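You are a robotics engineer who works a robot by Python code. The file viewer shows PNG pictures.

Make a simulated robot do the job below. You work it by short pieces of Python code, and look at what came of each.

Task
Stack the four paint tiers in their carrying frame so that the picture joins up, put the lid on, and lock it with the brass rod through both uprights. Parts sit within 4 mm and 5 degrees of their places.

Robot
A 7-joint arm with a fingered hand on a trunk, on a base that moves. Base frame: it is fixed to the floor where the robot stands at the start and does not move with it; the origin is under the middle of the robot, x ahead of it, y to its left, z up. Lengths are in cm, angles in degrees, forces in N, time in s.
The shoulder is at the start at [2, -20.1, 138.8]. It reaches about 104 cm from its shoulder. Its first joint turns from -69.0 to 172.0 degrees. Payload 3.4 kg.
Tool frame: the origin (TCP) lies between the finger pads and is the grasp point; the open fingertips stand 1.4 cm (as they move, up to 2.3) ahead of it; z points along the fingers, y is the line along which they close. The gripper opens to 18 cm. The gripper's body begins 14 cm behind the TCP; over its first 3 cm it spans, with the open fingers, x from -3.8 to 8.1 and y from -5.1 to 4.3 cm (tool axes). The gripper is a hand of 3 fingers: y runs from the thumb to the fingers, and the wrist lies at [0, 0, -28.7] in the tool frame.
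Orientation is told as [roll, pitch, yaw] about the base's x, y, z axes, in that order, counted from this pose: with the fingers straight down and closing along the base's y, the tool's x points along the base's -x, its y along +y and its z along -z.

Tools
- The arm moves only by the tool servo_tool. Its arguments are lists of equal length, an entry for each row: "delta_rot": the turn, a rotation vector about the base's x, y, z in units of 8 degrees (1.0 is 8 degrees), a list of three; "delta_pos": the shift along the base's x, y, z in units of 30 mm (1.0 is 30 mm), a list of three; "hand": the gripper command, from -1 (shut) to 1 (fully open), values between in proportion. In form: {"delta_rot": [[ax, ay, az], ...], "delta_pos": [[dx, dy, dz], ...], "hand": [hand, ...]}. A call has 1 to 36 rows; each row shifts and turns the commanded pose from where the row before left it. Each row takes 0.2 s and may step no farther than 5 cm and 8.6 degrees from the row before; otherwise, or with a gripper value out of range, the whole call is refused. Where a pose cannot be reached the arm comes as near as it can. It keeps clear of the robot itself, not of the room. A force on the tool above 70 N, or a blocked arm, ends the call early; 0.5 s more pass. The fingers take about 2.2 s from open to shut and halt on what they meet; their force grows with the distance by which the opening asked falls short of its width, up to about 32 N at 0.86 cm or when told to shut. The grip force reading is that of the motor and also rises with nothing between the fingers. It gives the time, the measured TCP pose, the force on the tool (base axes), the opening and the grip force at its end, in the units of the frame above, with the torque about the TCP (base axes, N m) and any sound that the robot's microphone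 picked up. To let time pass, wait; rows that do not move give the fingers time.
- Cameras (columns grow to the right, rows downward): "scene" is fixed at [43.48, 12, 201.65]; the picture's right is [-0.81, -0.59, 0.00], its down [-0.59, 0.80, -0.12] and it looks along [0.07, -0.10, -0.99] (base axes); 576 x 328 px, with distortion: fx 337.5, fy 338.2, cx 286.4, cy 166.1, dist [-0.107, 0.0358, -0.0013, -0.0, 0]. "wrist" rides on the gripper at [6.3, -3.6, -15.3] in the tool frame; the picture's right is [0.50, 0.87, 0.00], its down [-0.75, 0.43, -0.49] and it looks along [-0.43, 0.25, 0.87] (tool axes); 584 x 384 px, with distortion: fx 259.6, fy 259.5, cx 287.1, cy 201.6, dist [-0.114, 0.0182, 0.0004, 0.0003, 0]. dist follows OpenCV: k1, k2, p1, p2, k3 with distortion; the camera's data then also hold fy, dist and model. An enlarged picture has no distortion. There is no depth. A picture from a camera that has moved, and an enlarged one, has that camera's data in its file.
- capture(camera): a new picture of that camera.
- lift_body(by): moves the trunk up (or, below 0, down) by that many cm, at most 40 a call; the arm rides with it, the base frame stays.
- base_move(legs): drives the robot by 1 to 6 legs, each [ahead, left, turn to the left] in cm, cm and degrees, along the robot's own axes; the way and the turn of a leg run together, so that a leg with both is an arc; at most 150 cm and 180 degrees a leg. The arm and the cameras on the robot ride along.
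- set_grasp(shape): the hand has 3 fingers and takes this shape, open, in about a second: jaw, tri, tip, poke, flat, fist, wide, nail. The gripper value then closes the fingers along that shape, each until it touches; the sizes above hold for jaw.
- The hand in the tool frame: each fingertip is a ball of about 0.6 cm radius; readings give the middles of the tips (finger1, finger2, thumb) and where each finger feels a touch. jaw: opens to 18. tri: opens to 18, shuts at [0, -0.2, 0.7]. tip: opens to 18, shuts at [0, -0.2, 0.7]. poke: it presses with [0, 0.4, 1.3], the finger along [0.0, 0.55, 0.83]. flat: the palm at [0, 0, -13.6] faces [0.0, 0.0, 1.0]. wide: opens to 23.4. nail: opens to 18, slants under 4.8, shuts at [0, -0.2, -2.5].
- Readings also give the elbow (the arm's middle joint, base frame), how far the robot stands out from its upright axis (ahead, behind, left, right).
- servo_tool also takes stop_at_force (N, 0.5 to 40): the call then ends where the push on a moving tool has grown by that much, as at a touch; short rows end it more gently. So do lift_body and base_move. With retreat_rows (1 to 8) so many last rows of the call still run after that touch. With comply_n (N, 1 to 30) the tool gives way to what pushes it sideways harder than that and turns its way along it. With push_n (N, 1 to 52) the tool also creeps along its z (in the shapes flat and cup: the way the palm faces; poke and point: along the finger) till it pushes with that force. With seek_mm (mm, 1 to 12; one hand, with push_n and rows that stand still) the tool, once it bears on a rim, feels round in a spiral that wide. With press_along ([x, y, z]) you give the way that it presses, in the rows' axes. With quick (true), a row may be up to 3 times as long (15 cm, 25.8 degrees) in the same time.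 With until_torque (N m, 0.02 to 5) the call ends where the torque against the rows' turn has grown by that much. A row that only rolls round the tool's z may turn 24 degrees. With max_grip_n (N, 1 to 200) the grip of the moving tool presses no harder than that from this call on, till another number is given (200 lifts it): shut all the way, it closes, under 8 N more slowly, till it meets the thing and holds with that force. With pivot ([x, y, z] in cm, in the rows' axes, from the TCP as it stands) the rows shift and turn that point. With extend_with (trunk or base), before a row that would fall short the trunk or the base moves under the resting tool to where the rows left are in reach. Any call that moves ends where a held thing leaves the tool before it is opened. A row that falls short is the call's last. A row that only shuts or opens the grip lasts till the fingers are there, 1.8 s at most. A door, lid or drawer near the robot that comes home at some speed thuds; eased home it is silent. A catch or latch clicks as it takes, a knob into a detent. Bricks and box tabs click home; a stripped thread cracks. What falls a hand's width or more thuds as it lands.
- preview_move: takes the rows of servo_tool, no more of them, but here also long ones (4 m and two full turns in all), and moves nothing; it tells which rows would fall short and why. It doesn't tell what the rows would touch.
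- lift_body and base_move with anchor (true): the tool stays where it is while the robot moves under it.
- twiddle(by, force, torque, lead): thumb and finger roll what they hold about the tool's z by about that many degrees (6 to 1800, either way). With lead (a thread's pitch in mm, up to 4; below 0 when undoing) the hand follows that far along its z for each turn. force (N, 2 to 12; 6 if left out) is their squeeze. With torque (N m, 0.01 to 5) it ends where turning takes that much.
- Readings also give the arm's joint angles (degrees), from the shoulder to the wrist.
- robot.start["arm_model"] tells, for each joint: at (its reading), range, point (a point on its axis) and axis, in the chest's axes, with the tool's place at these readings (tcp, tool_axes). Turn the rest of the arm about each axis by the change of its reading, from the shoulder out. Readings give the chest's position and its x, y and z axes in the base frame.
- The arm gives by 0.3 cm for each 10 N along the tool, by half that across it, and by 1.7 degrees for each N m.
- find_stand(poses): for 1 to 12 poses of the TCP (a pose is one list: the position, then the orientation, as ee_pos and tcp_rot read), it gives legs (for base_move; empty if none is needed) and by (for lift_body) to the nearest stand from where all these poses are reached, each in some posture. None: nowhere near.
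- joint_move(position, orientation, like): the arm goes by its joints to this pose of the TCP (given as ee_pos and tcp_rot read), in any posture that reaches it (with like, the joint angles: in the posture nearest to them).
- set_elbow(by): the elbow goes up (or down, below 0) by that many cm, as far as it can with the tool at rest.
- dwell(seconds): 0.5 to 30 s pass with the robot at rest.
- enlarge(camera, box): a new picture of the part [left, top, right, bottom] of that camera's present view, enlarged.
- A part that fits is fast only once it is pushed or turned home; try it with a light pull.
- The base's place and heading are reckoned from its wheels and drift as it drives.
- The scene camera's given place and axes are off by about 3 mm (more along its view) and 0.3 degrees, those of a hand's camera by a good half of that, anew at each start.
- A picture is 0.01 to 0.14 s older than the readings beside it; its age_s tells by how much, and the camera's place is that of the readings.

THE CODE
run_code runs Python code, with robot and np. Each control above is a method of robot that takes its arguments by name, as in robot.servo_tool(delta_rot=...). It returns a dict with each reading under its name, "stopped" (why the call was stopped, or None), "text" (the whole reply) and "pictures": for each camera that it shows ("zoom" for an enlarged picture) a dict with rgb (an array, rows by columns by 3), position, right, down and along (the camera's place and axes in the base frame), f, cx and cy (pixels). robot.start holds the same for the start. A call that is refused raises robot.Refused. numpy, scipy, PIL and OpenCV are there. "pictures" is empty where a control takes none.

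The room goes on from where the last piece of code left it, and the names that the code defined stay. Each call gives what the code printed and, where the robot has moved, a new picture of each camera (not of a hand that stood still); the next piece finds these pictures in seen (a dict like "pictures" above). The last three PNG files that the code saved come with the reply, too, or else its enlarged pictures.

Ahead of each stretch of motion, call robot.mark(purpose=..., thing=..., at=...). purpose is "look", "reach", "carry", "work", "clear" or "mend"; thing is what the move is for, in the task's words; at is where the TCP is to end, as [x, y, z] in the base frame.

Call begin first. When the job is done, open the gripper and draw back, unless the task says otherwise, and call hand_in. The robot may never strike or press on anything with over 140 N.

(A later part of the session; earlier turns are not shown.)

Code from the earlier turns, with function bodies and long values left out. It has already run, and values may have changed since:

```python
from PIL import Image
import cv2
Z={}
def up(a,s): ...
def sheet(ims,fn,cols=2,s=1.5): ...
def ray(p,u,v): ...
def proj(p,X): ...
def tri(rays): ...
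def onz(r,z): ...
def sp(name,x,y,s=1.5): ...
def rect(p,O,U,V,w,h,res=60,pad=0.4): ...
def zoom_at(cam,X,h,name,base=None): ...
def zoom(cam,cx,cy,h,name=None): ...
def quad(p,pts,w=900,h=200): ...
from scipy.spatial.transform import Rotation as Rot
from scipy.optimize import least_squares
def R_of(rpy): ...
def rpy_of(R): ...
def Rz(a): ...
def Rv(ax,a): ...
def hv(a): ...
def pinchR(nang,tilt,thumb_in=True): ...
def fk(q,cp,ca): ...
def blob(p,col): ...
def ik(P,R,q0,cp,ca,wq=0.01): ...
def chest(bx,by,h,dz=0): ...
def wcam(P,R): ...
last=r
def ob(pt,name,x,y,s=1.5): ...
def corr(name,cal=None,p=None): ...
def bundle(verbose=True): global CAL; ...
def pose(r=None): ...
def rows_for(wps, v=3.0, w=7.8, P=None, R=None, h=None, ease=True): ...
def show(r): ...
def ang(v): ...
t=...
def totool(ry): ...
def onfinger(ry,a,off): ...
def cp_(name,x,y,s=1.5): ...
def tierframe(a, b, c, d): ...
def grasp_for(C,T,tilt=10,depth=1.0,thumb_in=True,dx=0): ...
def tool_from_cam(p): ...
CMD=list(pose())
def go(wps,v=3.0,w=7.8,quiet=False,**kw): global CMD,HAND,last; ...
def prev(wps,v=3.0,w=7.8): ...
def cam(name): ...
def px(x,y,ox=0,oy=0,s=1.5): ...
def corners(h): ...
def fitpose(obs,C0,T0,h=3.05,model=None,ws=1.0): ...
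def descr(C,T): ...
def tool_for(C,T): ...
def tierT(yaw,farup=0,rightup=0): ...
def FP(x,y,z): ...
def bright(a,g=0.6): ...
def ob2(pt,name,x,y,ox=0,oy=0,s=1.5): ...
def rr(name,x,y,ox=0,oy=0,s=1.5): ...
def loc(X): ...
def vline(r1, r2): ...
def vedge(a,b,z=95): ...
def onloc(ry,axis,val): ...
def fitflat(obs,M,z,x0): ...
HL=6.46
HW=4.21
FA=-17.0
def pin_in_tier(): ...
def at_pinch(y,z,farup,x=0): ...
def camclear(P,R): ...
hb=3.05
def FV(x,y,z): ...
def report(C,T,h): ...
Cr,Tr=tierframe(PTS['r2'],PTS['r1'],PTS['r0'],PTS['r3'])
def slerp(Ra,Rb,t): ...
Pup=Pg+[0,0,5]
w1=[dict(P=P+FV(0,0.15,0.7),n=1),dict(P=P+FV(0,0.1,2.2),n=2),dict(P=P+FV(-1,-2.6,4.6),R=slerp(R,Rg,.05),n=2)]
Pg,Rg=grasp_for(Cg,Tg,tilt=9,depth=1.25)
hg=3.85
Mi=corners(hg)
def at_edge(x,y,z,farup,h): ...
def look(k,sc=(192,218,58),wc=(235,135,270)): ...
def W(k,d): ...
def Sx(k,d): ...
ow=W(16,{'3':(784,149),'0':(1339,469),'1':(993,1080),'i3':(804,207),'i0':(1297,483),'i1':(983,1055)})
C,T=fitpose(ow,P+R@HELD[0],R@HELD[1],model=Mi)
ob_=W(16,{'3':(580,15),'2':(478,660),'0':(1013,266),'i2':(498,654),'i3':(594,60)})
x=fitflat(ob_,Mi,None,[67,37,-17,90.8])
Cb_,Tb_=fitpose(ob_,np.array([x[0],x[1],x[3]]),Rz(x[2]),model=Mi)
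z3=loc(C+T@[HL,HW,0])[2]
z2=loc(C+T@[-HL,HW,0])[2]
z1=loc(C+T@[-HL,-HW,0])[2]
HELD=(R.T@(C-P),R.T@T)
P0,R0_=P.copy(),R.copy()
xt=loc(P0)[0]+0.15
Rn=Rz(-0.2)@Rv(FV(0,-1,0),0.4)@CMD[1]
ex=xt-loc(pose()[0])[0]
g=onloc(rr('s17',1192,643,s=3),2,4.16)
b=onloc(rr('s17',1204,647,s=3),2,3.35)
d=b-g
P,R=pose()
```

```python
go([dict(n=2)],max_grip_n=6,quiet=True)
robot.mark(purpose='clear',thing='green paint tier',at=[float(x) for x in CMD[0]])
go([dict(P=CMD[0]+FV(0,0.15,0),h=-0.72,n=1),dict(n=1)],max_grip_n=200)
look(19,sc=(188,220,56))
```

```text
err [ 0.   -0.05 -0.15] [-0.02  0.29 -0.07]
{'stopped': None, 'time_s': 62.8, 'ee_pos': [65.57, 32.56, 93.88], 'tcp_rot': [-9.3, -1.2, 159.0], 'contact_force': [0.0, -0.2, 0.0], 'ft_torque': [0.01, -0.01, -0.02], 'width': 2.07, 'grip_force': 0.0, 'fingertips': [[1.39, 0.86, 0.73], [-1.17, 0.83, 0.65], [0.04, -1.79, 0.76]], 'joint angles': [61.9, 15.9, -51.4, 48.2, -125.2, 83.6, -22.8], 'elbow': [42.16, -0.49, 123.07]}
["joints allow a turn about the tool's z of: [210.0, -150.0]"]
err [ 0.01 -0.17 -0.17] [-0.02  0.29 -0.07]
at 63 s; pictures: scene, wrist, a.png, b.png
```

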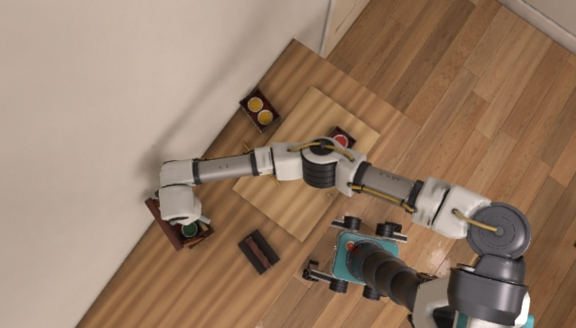

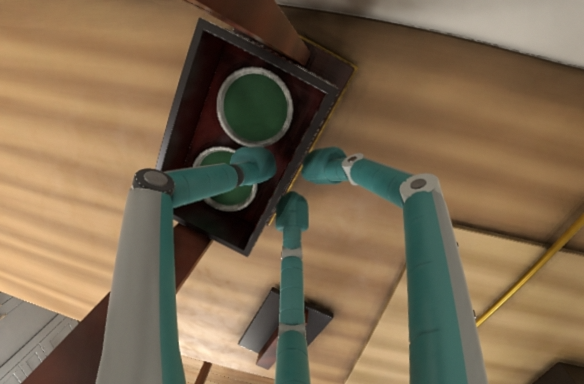

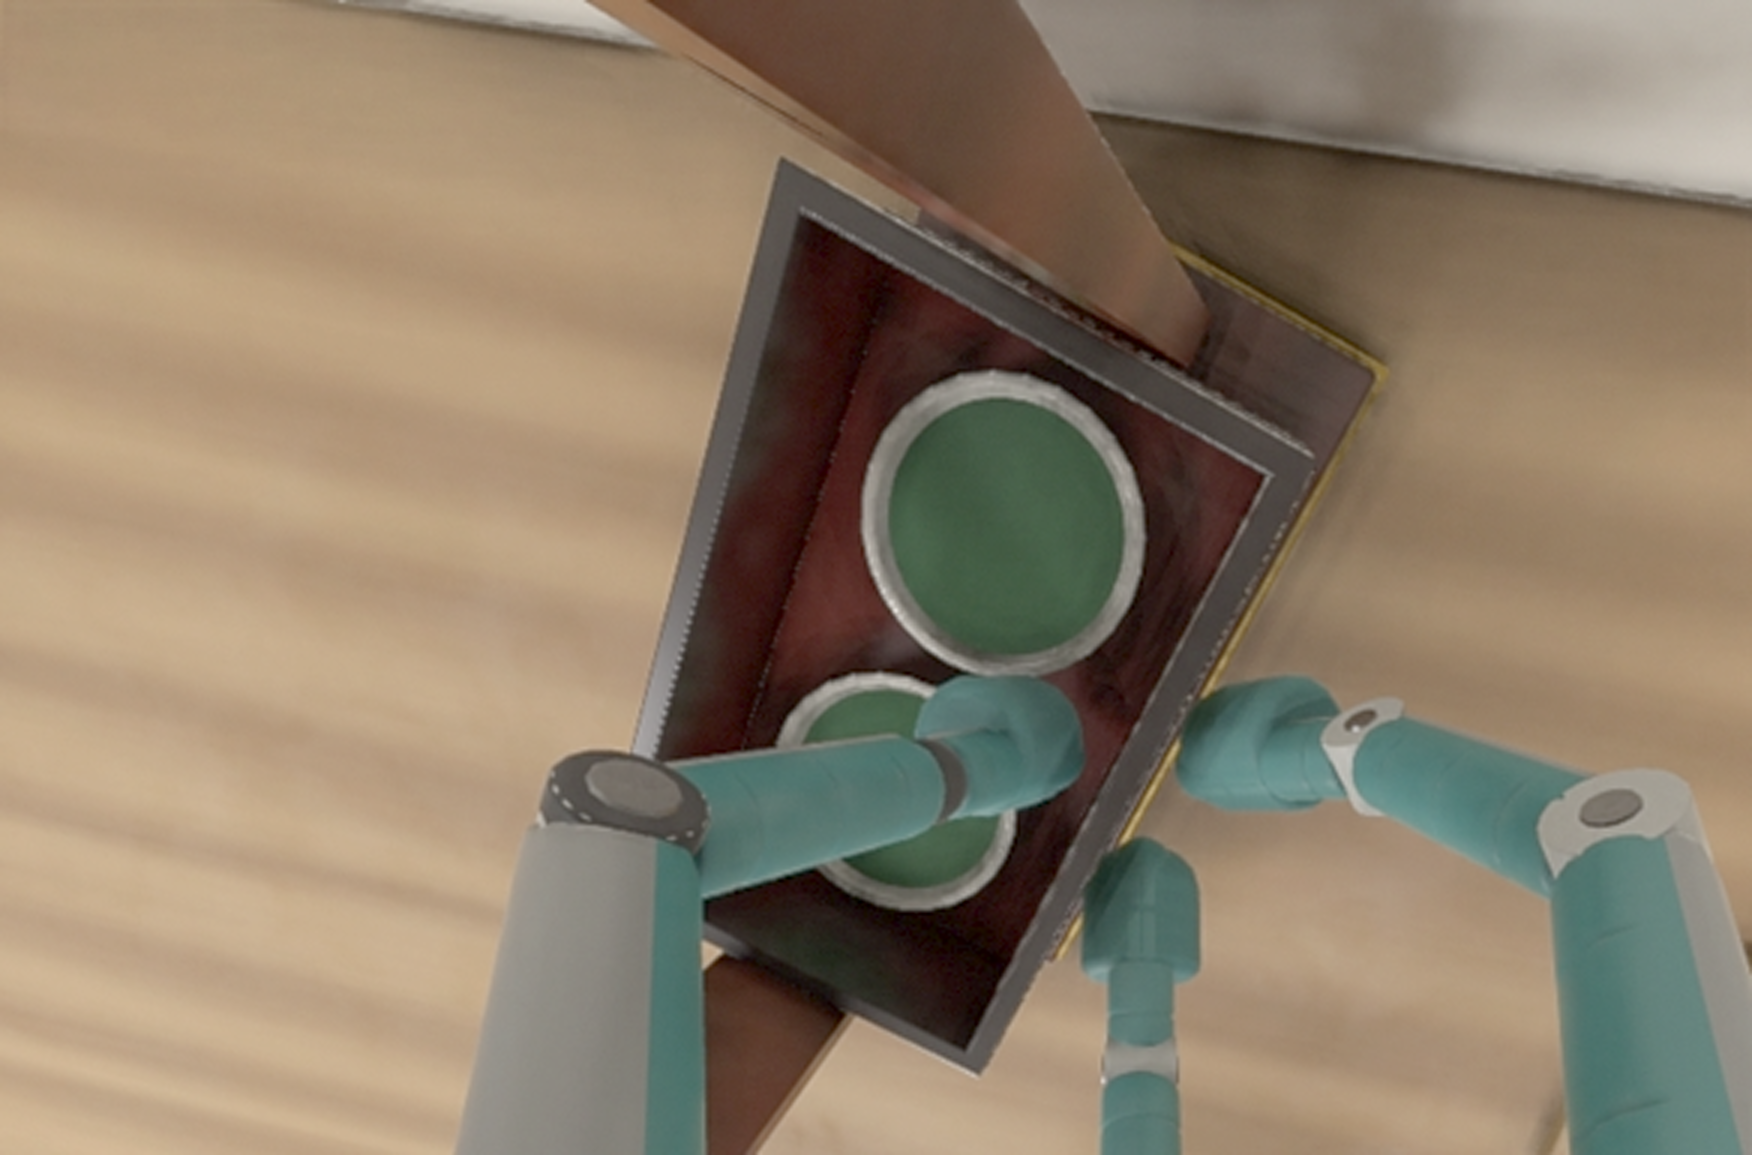

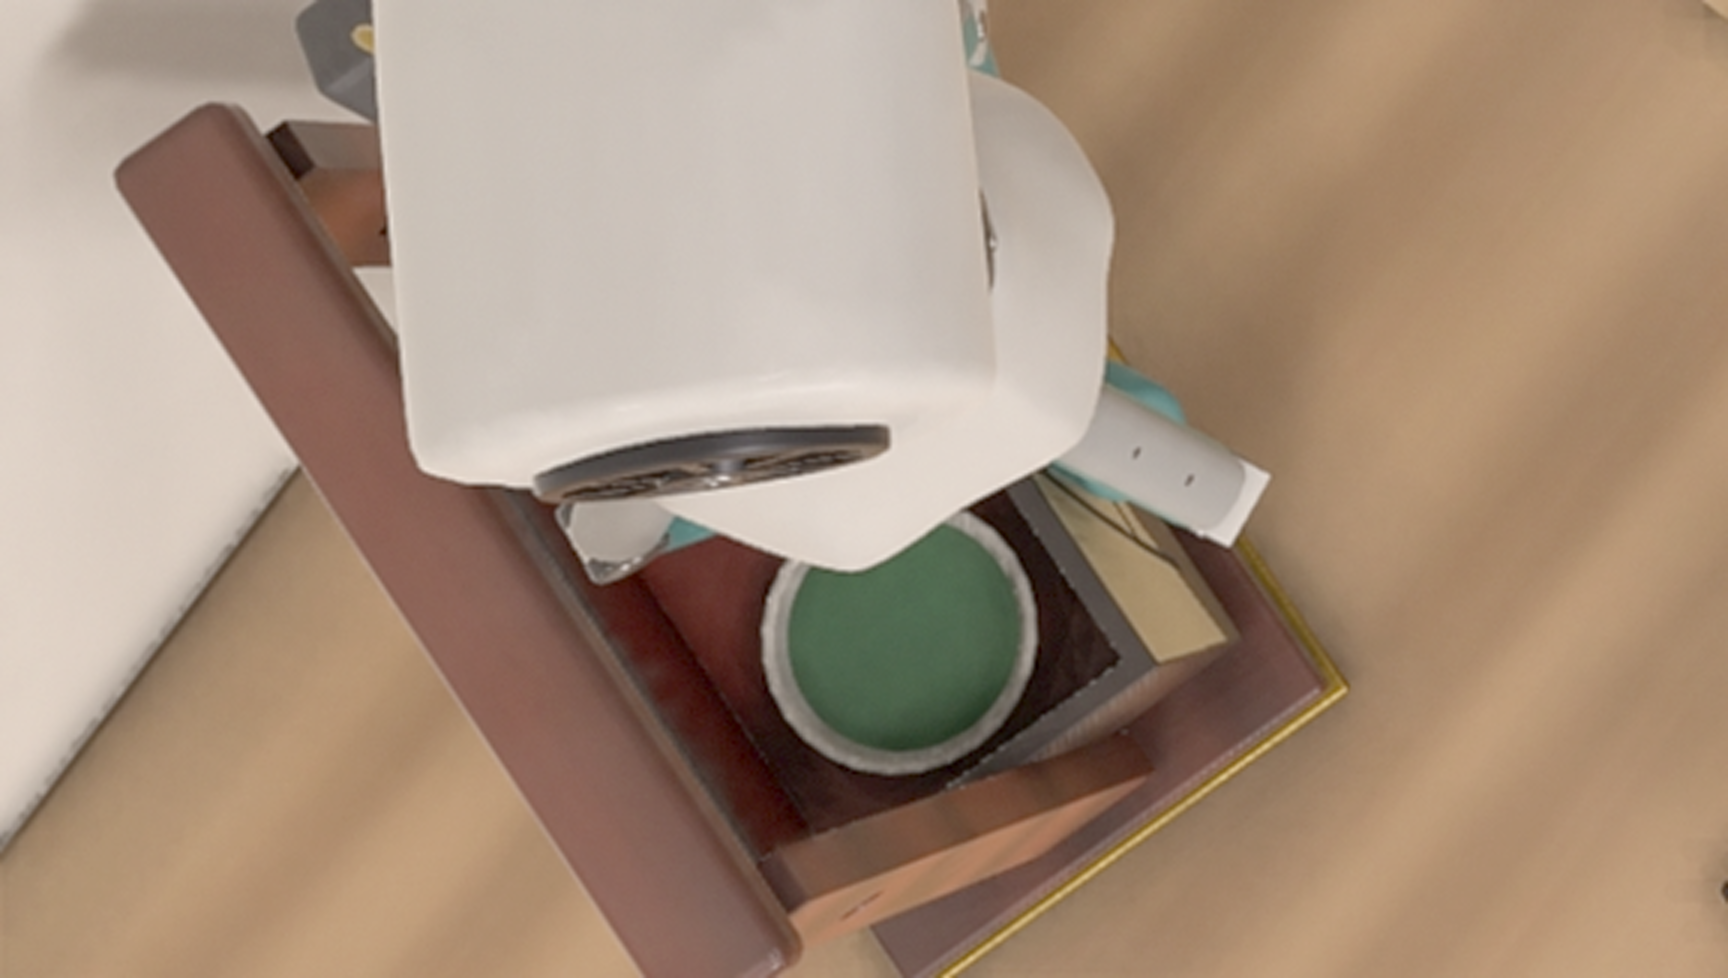

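```python
ow=W(19,{'3':(780,154),'0':(1316,458),'1':(980,1077),'i3':(799,206),'i0':(1274,472),'i1':(970,1052)})
C,T=fitpose(ow,C,T,model=Mi);report(C,T,hg)
assert abs(T[2,1])<0.03
P,R=CMD
Pg,Rg=grasp_for(Cr,Rz(ang(Tr[:,0])),tilt=9,depth=1.1);Pup=Pg+[0,0,5]
w1=[dict(P=P+FV(0,0.0,1),n=1),dict(P=P+FV(0,-.1,2.6),n=2),dict(P=P+FV(-.8,-3,4),R=slerp(R,Rg,.03),n=2)]
w2=[dict(P=P+FV(-3,-10,4.5),R=slerp(R,Rg,.15),n=3),dict(P=Pup+[3.5,4.5,1.5],R=slerp(R,Rg,.9),n=12),dict(P=Pup,R=Rg,n=3)]
rows=rows_for(w1+w2,P=P,R=R);t=robot.preview_move(**rows)['text'];print(t)
if 'every row is in reach' in t:
    robot.mark(purpose='clear',thing='green paint tier',at=[float(x) for x in w1[-1]['P']])
    go(w1,quiet=True)
    robot.mark(purpose='reach',thing='red paint tier (third from the bottom)',at=[float(x) for x in Pg])
    go(w2)
    look(20,sc=(188,220,56))
```

```text
fit rms 0.017 max 0.027
C [66.99 36.86 94.62] yaw -16.9  far-up 3.9  right-up -2.0 | frame [0.1  0.01 7.17]
  bottom corners [[-6.5, -3.94, 3.28], [6.42, -3.92, 2.82], [6.42, 4.48, 3.39], [-6.49, 4.46, 3.85]]
Traceback (most recent call last):
  File "code51", line 4, in <module>
    assert abs(T[2,1])<0.03
           ^^^^^^^^^^^^^^^^
AssertionError
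at 63 s; pictures: none, as the robot has not moved
```

```python
from scipy.ndimage import map_coordinates, gaussian_filter
def edgefit(names,C,T,edges,model,search=5,iters=3,flat=False,draw=None,mask=None,thr=4):
    for it in range(iters):
        data=[]
        for n in names:
            p=cam(n);im=gaussian_filter(bright(p['rgb']).astype(float),(0.7,0.7,0));H,Wd=im.shape[:2]
            teal=gaussian_filter(((im[...,1]>im[...,0]+18)&(im[...,2]>im[...,0]+12)).astype(float),4)>0.03
            for a,b in edges:
                A=np.array(model[a],float);B=np.array(model[b],float)
                for t in np.linspace(.04,.96,40):
                    X=A+(B-A)*t;uv=proj(p,[C+T@X,C+T@(X+(B-A)*.01)]);d=uv[1]-uv[0];d/=np.linalg.norm(d);nrm=np.array([-d[1],d[0]])
                    u,v=uv[0]
                    if not(8<u<Wd-8 and 8<v<H-8) or teal[int(v),int(u)]: continue
                    if mask and mask(n,u,v): continue
                    s=np.arange(-search,search+.01,.25)/(1+it*.5)
                    pts=uv[0]+s[:,None]*nrm
                    g=sum(np.stack([map_coordinates(im[...,c],[(pts+k*d+.5*nrm)[:,1],(pts+k*d+.5*nrm)[:,0]],order=1)-map_coordinates(im[...,c],[(pts+k*d-.5*nrm)[:,1],(pts+k*d-.5*nrm)[:,0]],order=1) for c in range(3)],1) for k in(-1.5,0,1.5))/3
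                    m=np.linalg.norm(g,axis=1);i=m.argmax()
                    if m[i]>thr and 0<i<len(s)-1: data.append((n,X,pts[i],nrm))
        groups={n:[d for d in data if d[0]==n] for n in names};groups={n:(cam(n),np.array([d[1] for d in g]),np.array([d[2] for d in g]),np.array([d[3] for d in g])) for n,g in groups.items() if g}
        def rot(x): return (Rz(np.degrees(x[5])) if flat else Rot.from_rotvec(x[3:]).as_matrix())@T
        def f(x):
            Tn=rot(x);res=[]
            for n,(p,X,q,nr) in groups.items():
                Xw=x[:3]+X@Tn.T;res.append(((proj(p,Xw)-q)*nr).sum(1)/p['f']*np.linalg.norm(Xw-p['position'],axis=1))
            return np.concatenate(res)
        s=least_squares(f,np.r_[C,0,0,0],loss='cauchy',f_scale=0.025);C,T=s.x[:3],rot(s.x)
    print('edgefit n',len(s.fun),'median',np.median(np.abs(s.fun)).round(3),'inliers',(np.abs(s.fun)<.04).mean().round(2))
    if draw:
        n=names[0];p=cam(n);im=up(bright(p['rgb']),3).copy()
        for a,b in edges:
            uv=(proj(p,[C+T@model[a],C+T@model[b]])+.5)*3-.5;cv2.line(im,tuple(uv[0].round().astype(int).tolist()),tuple(uv[1].round().astype(int).tolist()),(255,255,0),1)
        Image.fromarray(im).save(draw)
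    return C,T
OUT=[('0','1'),('1','2'),('2','3'),('3','0')]
C2,T2=edgefit(['w19'],C,T,OUT,Mi,draw='a.png');report(C2,T2,hg)
C3,T3=fitpose(W(19,{'3':(780,154),'0':(1316,458),'1':(980,1077)})+[],C,tierT(FA),model=Mi);report(C3,T3,hg)
x=fitflat(W(19,{'3':(780,154),'0':(1316,458),'1':(980,1077)}),Mi,None,[67,37,-17,94.6]);print(loc([x[0],x[1],x[3]]))
print('scene 1',onloc(rr('s19',1160,662,s=3),2,7.2),' before release',onloc(rr('s18',1168,652,s=3),2,7.2))
```

```text
edgefit n 116 median 0.011 inliers 0.83
C [66.91 36.73 94.7 ] yaw -17.4  far-up 3.7  right-up 0.4 | frame [ 0.06 -0.13  7.25]
  bottom corners [[-6.39, -4.04, 3.09], [6.53, -4.12, 3.18], [6.58, 4.28, 3.74], [-6.34, 4.36, 3.64]]
fit rms 0.0 max 0.0
C [66.99 36.87 94.59] yaw -17.0  far-up 3.3  right-up -1.9 | frame [0.09 0.02 7.14]
  bottom corners [[-6.5, -3.96, 3.27], [6.41, -3.95, 2.85], [6.43, 4.45, 3.34], [-6.48, 4.45, 3.76]]
rms 0.008 [ 66.99  36.89 -16.96  94.57]
[0.09 0.04 7.12]
scene 1 [-6.49 -4.44  7.2 ]  before release [-6.43 -4.67  7.2 ]
at 63 s; pictures: a.png
```

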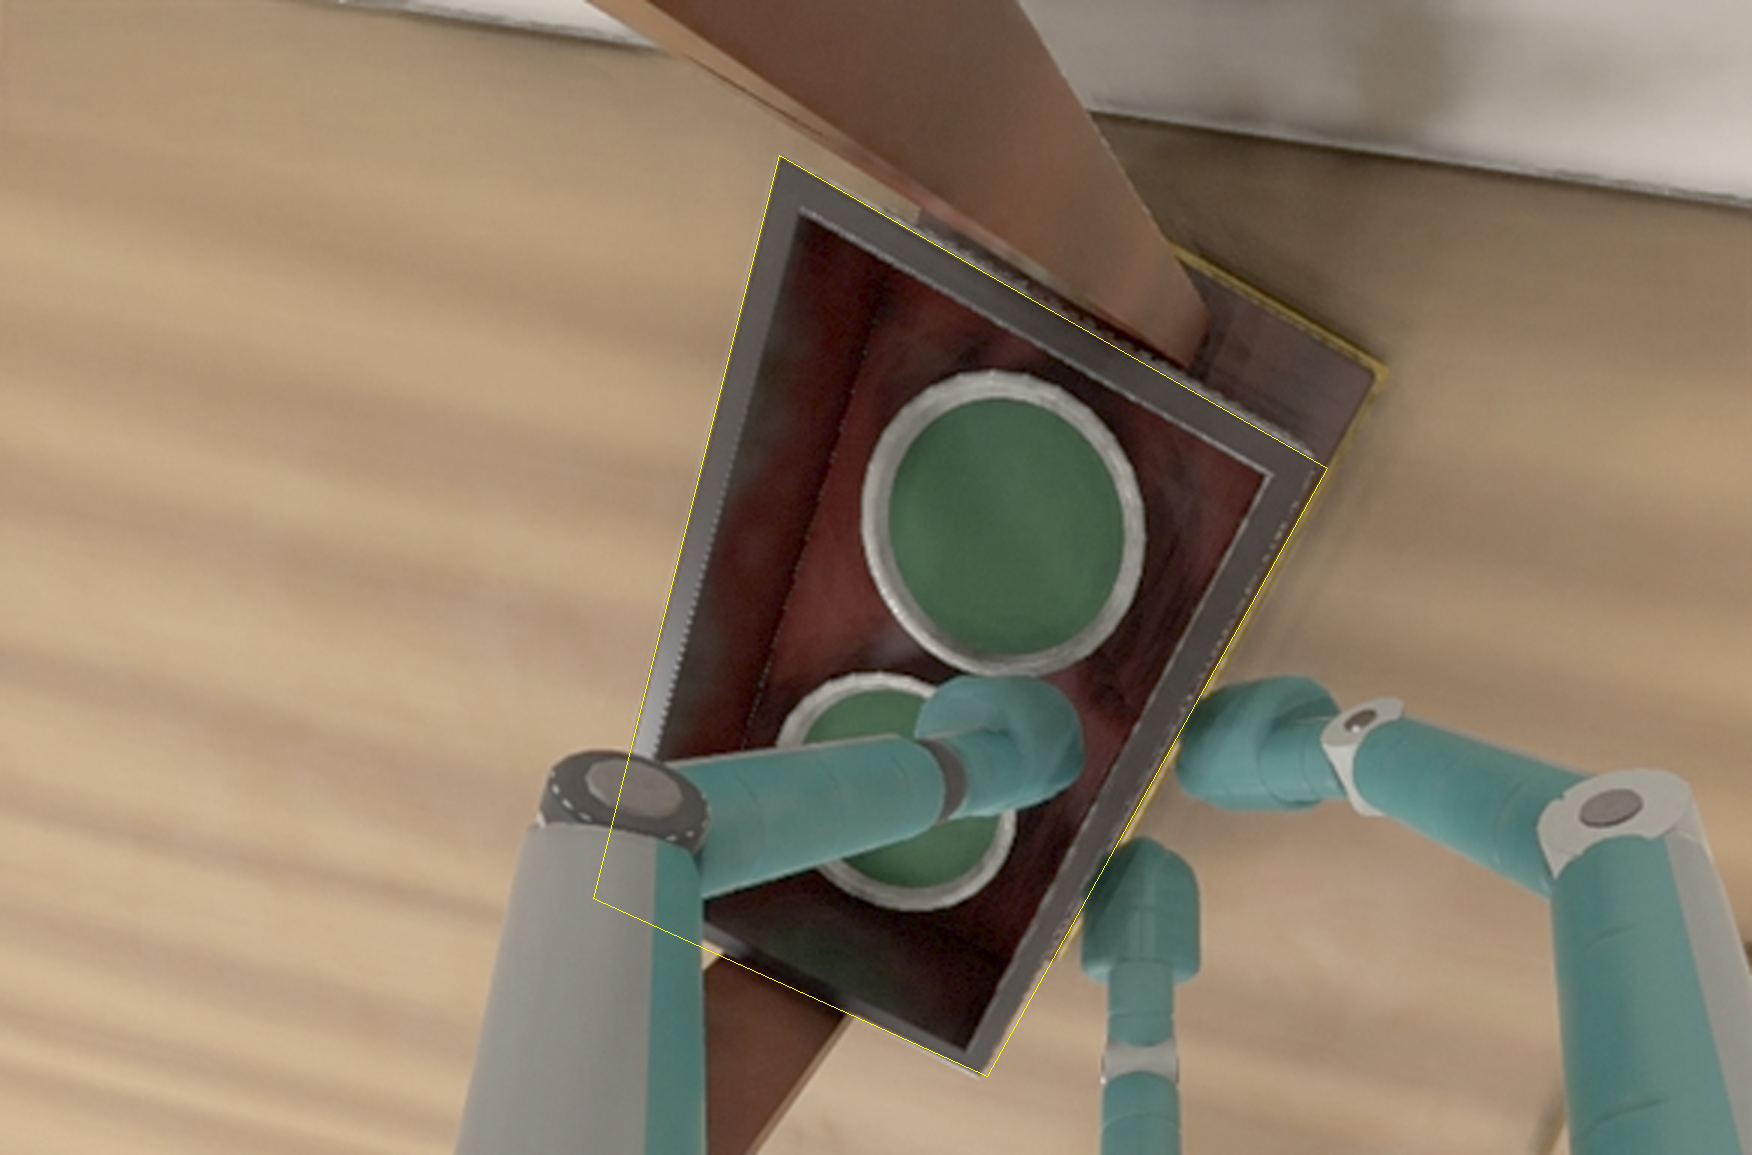

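```python
P,R=CMD
Pg,Rg=grasp_for(Cr,Rz(ang(Tr[:,0])),tilt=9,depth=1.1);Pup=Pg+[0,0,5]
w1=[dict(P=P+FV(0,0.0,1),n=1),dict(P=P+FV(0,-.1,2.6),n=2),dict(P=P+FV(-.8,-3,4),R=slerp(R,Rg,.03),n=2)]
w2=[dict(P=P+FV(-3,-10,4.5),R=slerp(R,Rg,.15),n=3),dict(P=Pup+[3.5,4.5,1.5],R=slerp(R,Rg,.9),n=12),dict(P=Pup,R=Rg,n=3)]
rows=rows_for(w1+w2,P=P,R=R);t=robot.preview_move(**rows)['text'];print(t)
if 'every row is in reach' in t:
    robot.mark(purpose='clear',thing='green paint tier',at=[float(x) for x in w1[-1]['P']])
    go(w1,quiet=True)
    robot.mark(purpose='reach',thing='red paint tier (third from the bottom)',at=[float(x) for x in Pg])
    go(w2)
    look(20,sc=(188,220,56))
```

```text
every row is in reach
fingertips at the last pose, as now bent (base frame): [[36.7, -13.9, 93.6], [36.8, -11.2, 93.6], [39.5, -12.6, 93.9]]
err [ 0.03 -0.08 -0.25] [ 0.13  0.03 -0.06]
{'stopped': None, 'time_s': 69.2, 'ee_pos': [37.55, -12.33, 94.54], 'tcp_rot': [-8.8, -0.2, 88.7], 'contact_force': [-0.5, -1.0, 1.2], 'ft_torque': [-0.03, 0.01, -0.01], 'width': 2.4, 'grip_force': 0.1, 'fingertips': [[1.64, 1.11, 0.71], [-1.62, 1.01, 0.64], [0.07, -1.94, 0.88]], 'joint angles': [7.9, 97.3, -40.9, 133.5, -118.4, 59.0, 75.3], 'elbow': [25.36, -41.05, 142.16]}
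["joints allow a turn about the tool's z of: [100.0, -310.0]"]
err [-0.03  0.18 -0.07] [0.2  0.2  0.12]
at 69 s; pictures: scene, wrist, a.png, b.png
```

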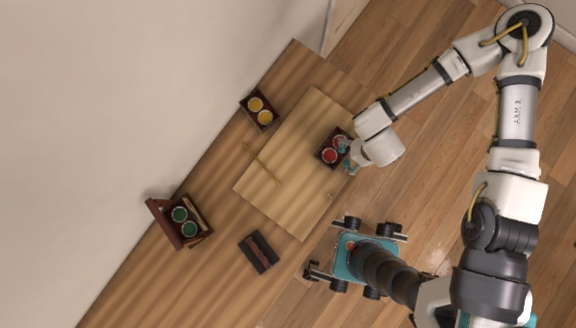

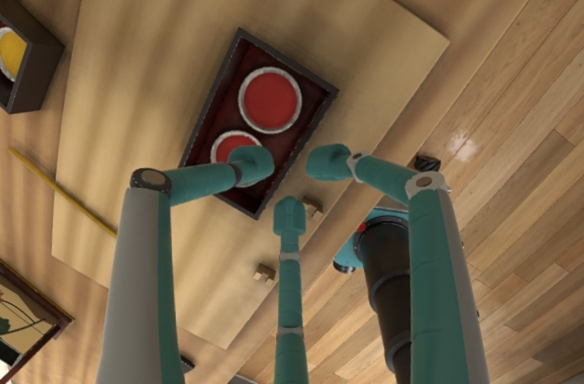

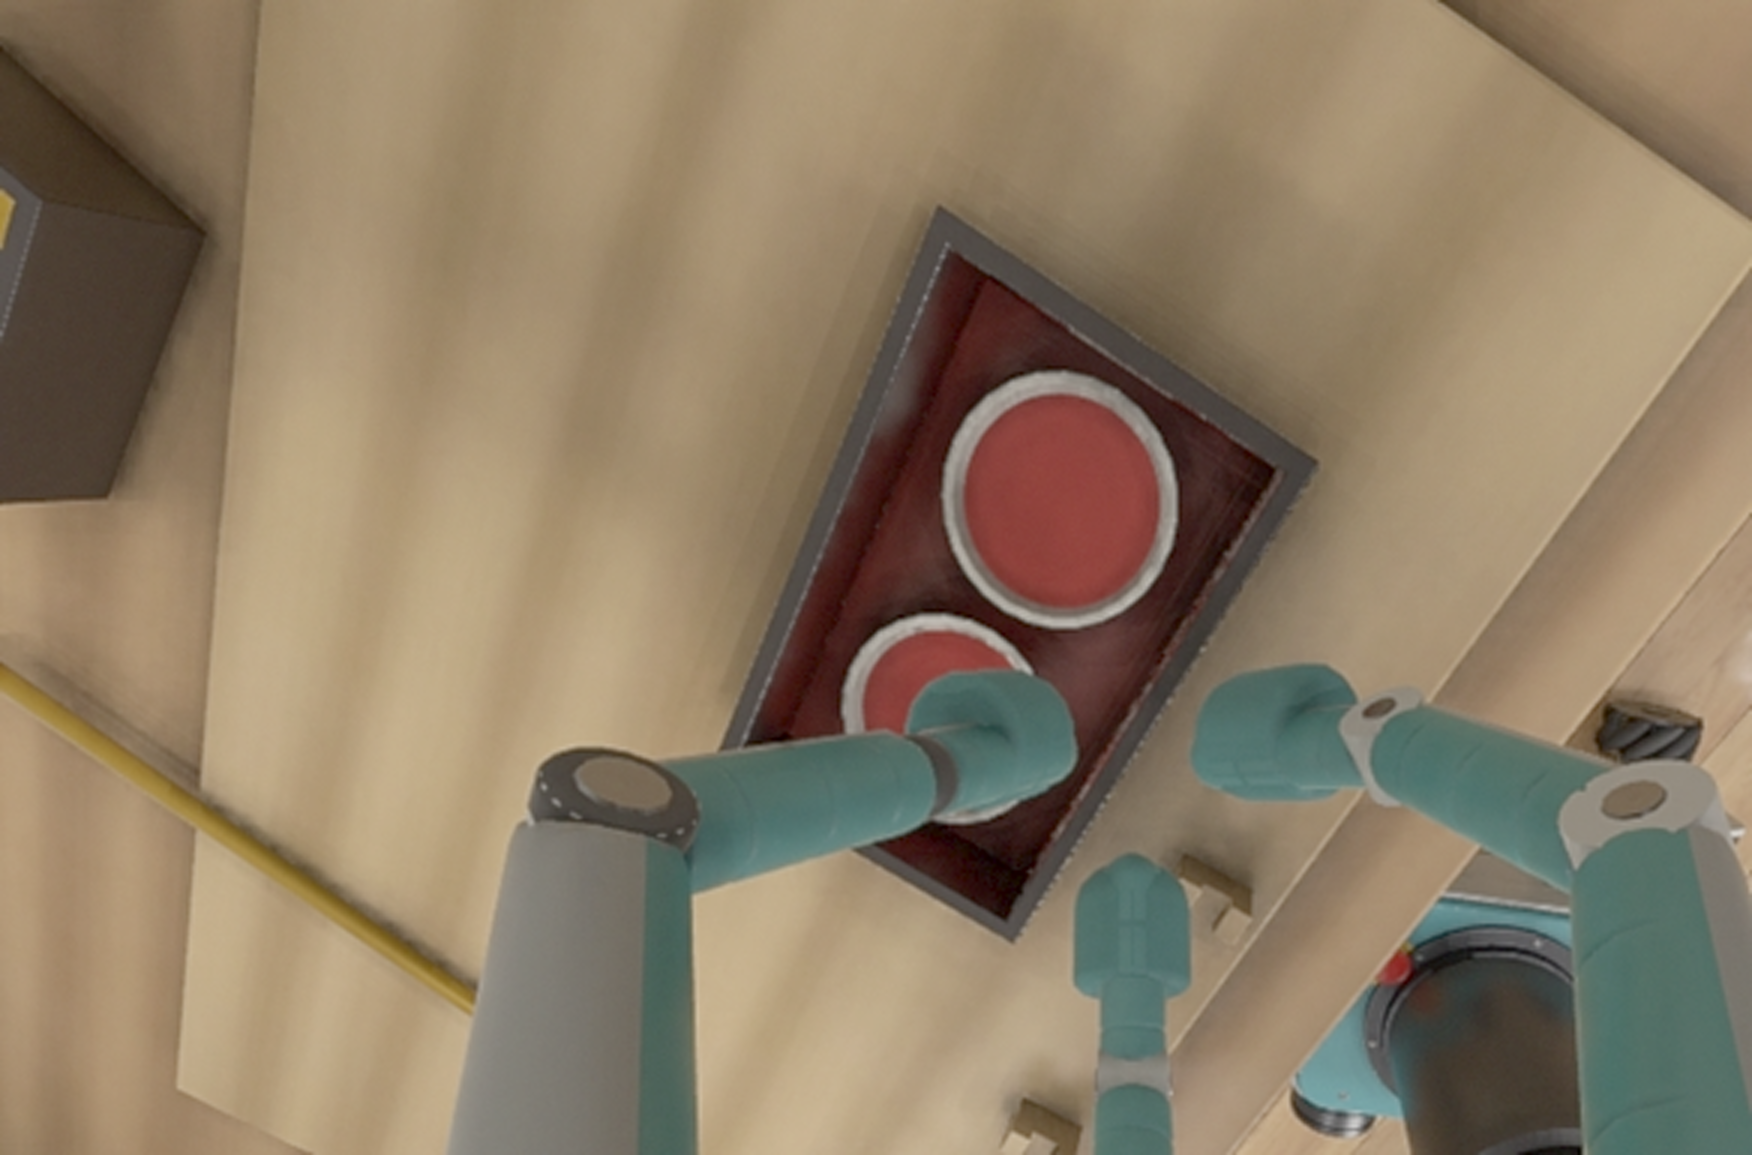

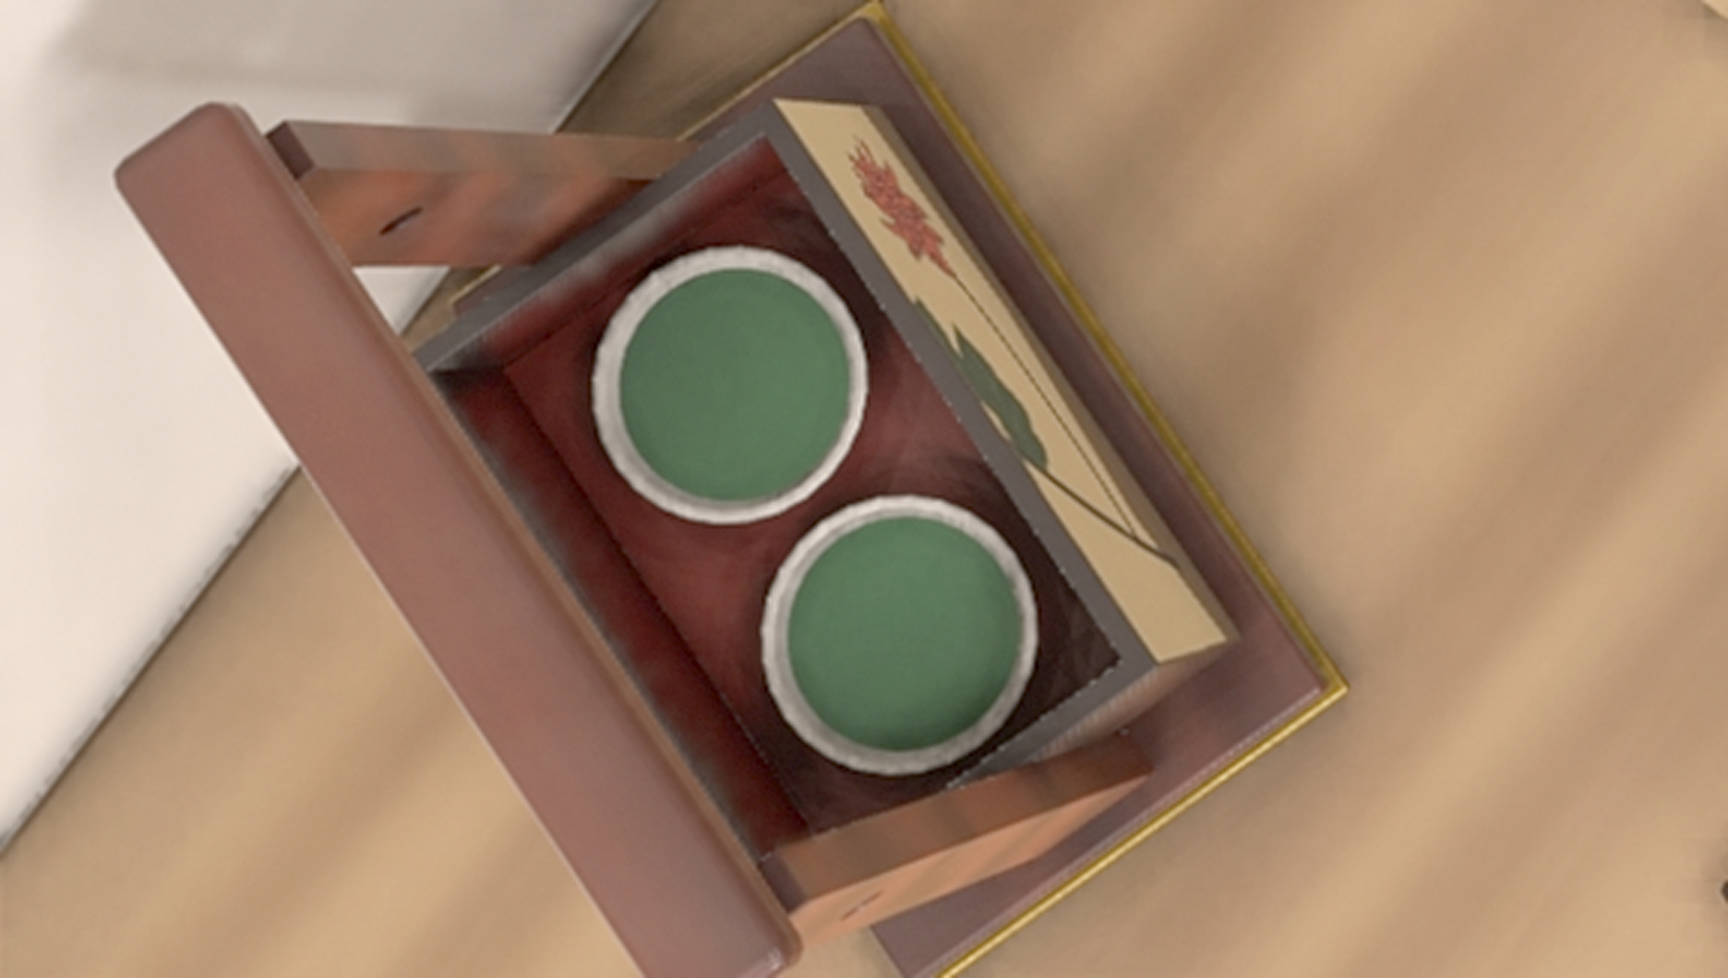

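```python
zoom('wrist',40,320,100,'w20f');sheet([bright(Z['w20f']['rgb'])],'c.png',cols=1,s=2)
hr=3.0
x=fitflat(W(20,{'3':(939,203),'0':(1320,463),'1':(1014,943)}),Mi,None,[42,-12.6,-91.4,90.1])
Cr=np.array([x[0],x[1],x[3]]);Tr=Rz(x[2])
assert np.linalg.norm(Cr-[42.02,-12.62,90.12])<0.8
Pg,Rg=grasp_for(Cr,Tr,tilt=9,depth=1.05);print(Pg)
go([dict(P=Pg+[0,0,2.3],R=Rg,n=2),dict(P=Pg,n=3)],stop_at_force=4)
if not last['stopped']:
    go([dict(h=-1,n=1),dict(n=2)],max_grip_n=18)
    robot.mark(purpose='carry',thing='red paint tier',at=[float(x) for x in Pg+[1,1,3.5]])
    go([dict(P=Pg+[0,0,1],n=2),dict(P=Pg+[1,1,3.5],R=pinchR(x[2]-90+3,11),n=3)])
look(21,sc=(335,147,56))
```

```text
rms 0.014 [ 42.01 -12.55 -91.46  90.07]
[ 37.57 -12.44  89.61]
{'stopped': None, 'time_s': 71.7, 'ee_pos': [37.6, -12.4, 89.53], 'tcp_rot': [-8.8, -0.3, 88.7], 'contact_force': [-0.4, 0.1, -0.5], 'ft_torque': [0.02, 0.02, -0.01], 'width': 2.4, 'grip_force': 0.1, 'fingertips': [[1.64, 1.11, 0.71], [-1.62, 1.01, 0.64], [0.07, -1.94, 0.88]], 'joint angles': [5.5, 90.8, -43.2, 129.2, -125.3, 58.6, 75.8], 'elbow': [25.71, -41.27, 137.48]}
["joints allow a turn about the tool's z of: [90.0, -240.0]"]
err [ 0.03  0.04 -0.08] [0.3  0.19 0.16]
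{'stopped': None, 'time_s': 73.2, 'ee_pos': [37.71, -12.42, 89.4], 'tcp_rot': [-8.7, -0.2, 88.7], 'contact_force': [-0.4, 0.2, -0.1], 'ft_torque': [0.01, 0.05, 0.0], 'width': 0.5, 'grip_force': 18.0, 'fingertips': [[0.42, 0.3, 0.6], [-0.29, 0.26, 0.68], [0.0, -1.09, 0.64]], 'joint angles': [5.5, 90.7, -43.2, 128.9, -125.2, 58.6, 75.6], 'elbow': [25.86, -41.21, 137.28]}
['mean force: [0.1, -0.08, 0.14]', 'touch: [-, -, [-0.13, -0.78, 0.59]]', "joints allow a turn about the tool's z of: [90.0, -240.0]"]
err [ 0.14  0.02 -0.21] [0.21 0.3  0.16]
{'stopped': None, 'time_s': 74.7, 'ee_pos': [38.55, -11.4, 92.91], 'tcp_rot': [-10.8, -0.1, 91.6], 'contact_force': [0.1, 0.1, -1.1], 'ft_torque': [-0.01, 0.05, -0.01], 'width': 0.51, 'grip_force': 18.1, 'fingertips': [[0.42, 0.3, 0.6], [-0.29, 0.26, 0.68], [0.0, -1.09, 0.64]], 'joint angles': [7.6, 93.4, -40.9, 132.5, -123.2, 60.3, 74.0], 'elbow': [25.88, -41.0, 139.46]}
['touch: [-, -, [-0.04, -0.57, 0.59]]', "joints allow a turn about the tool's z of: [100.0, -310.0]"]
err [-0.02  0.04 -0.2 ] [0.09 0.2  0.06]
at 75 s; pictures: scene, wrist, c.png, a.png, b.png
```

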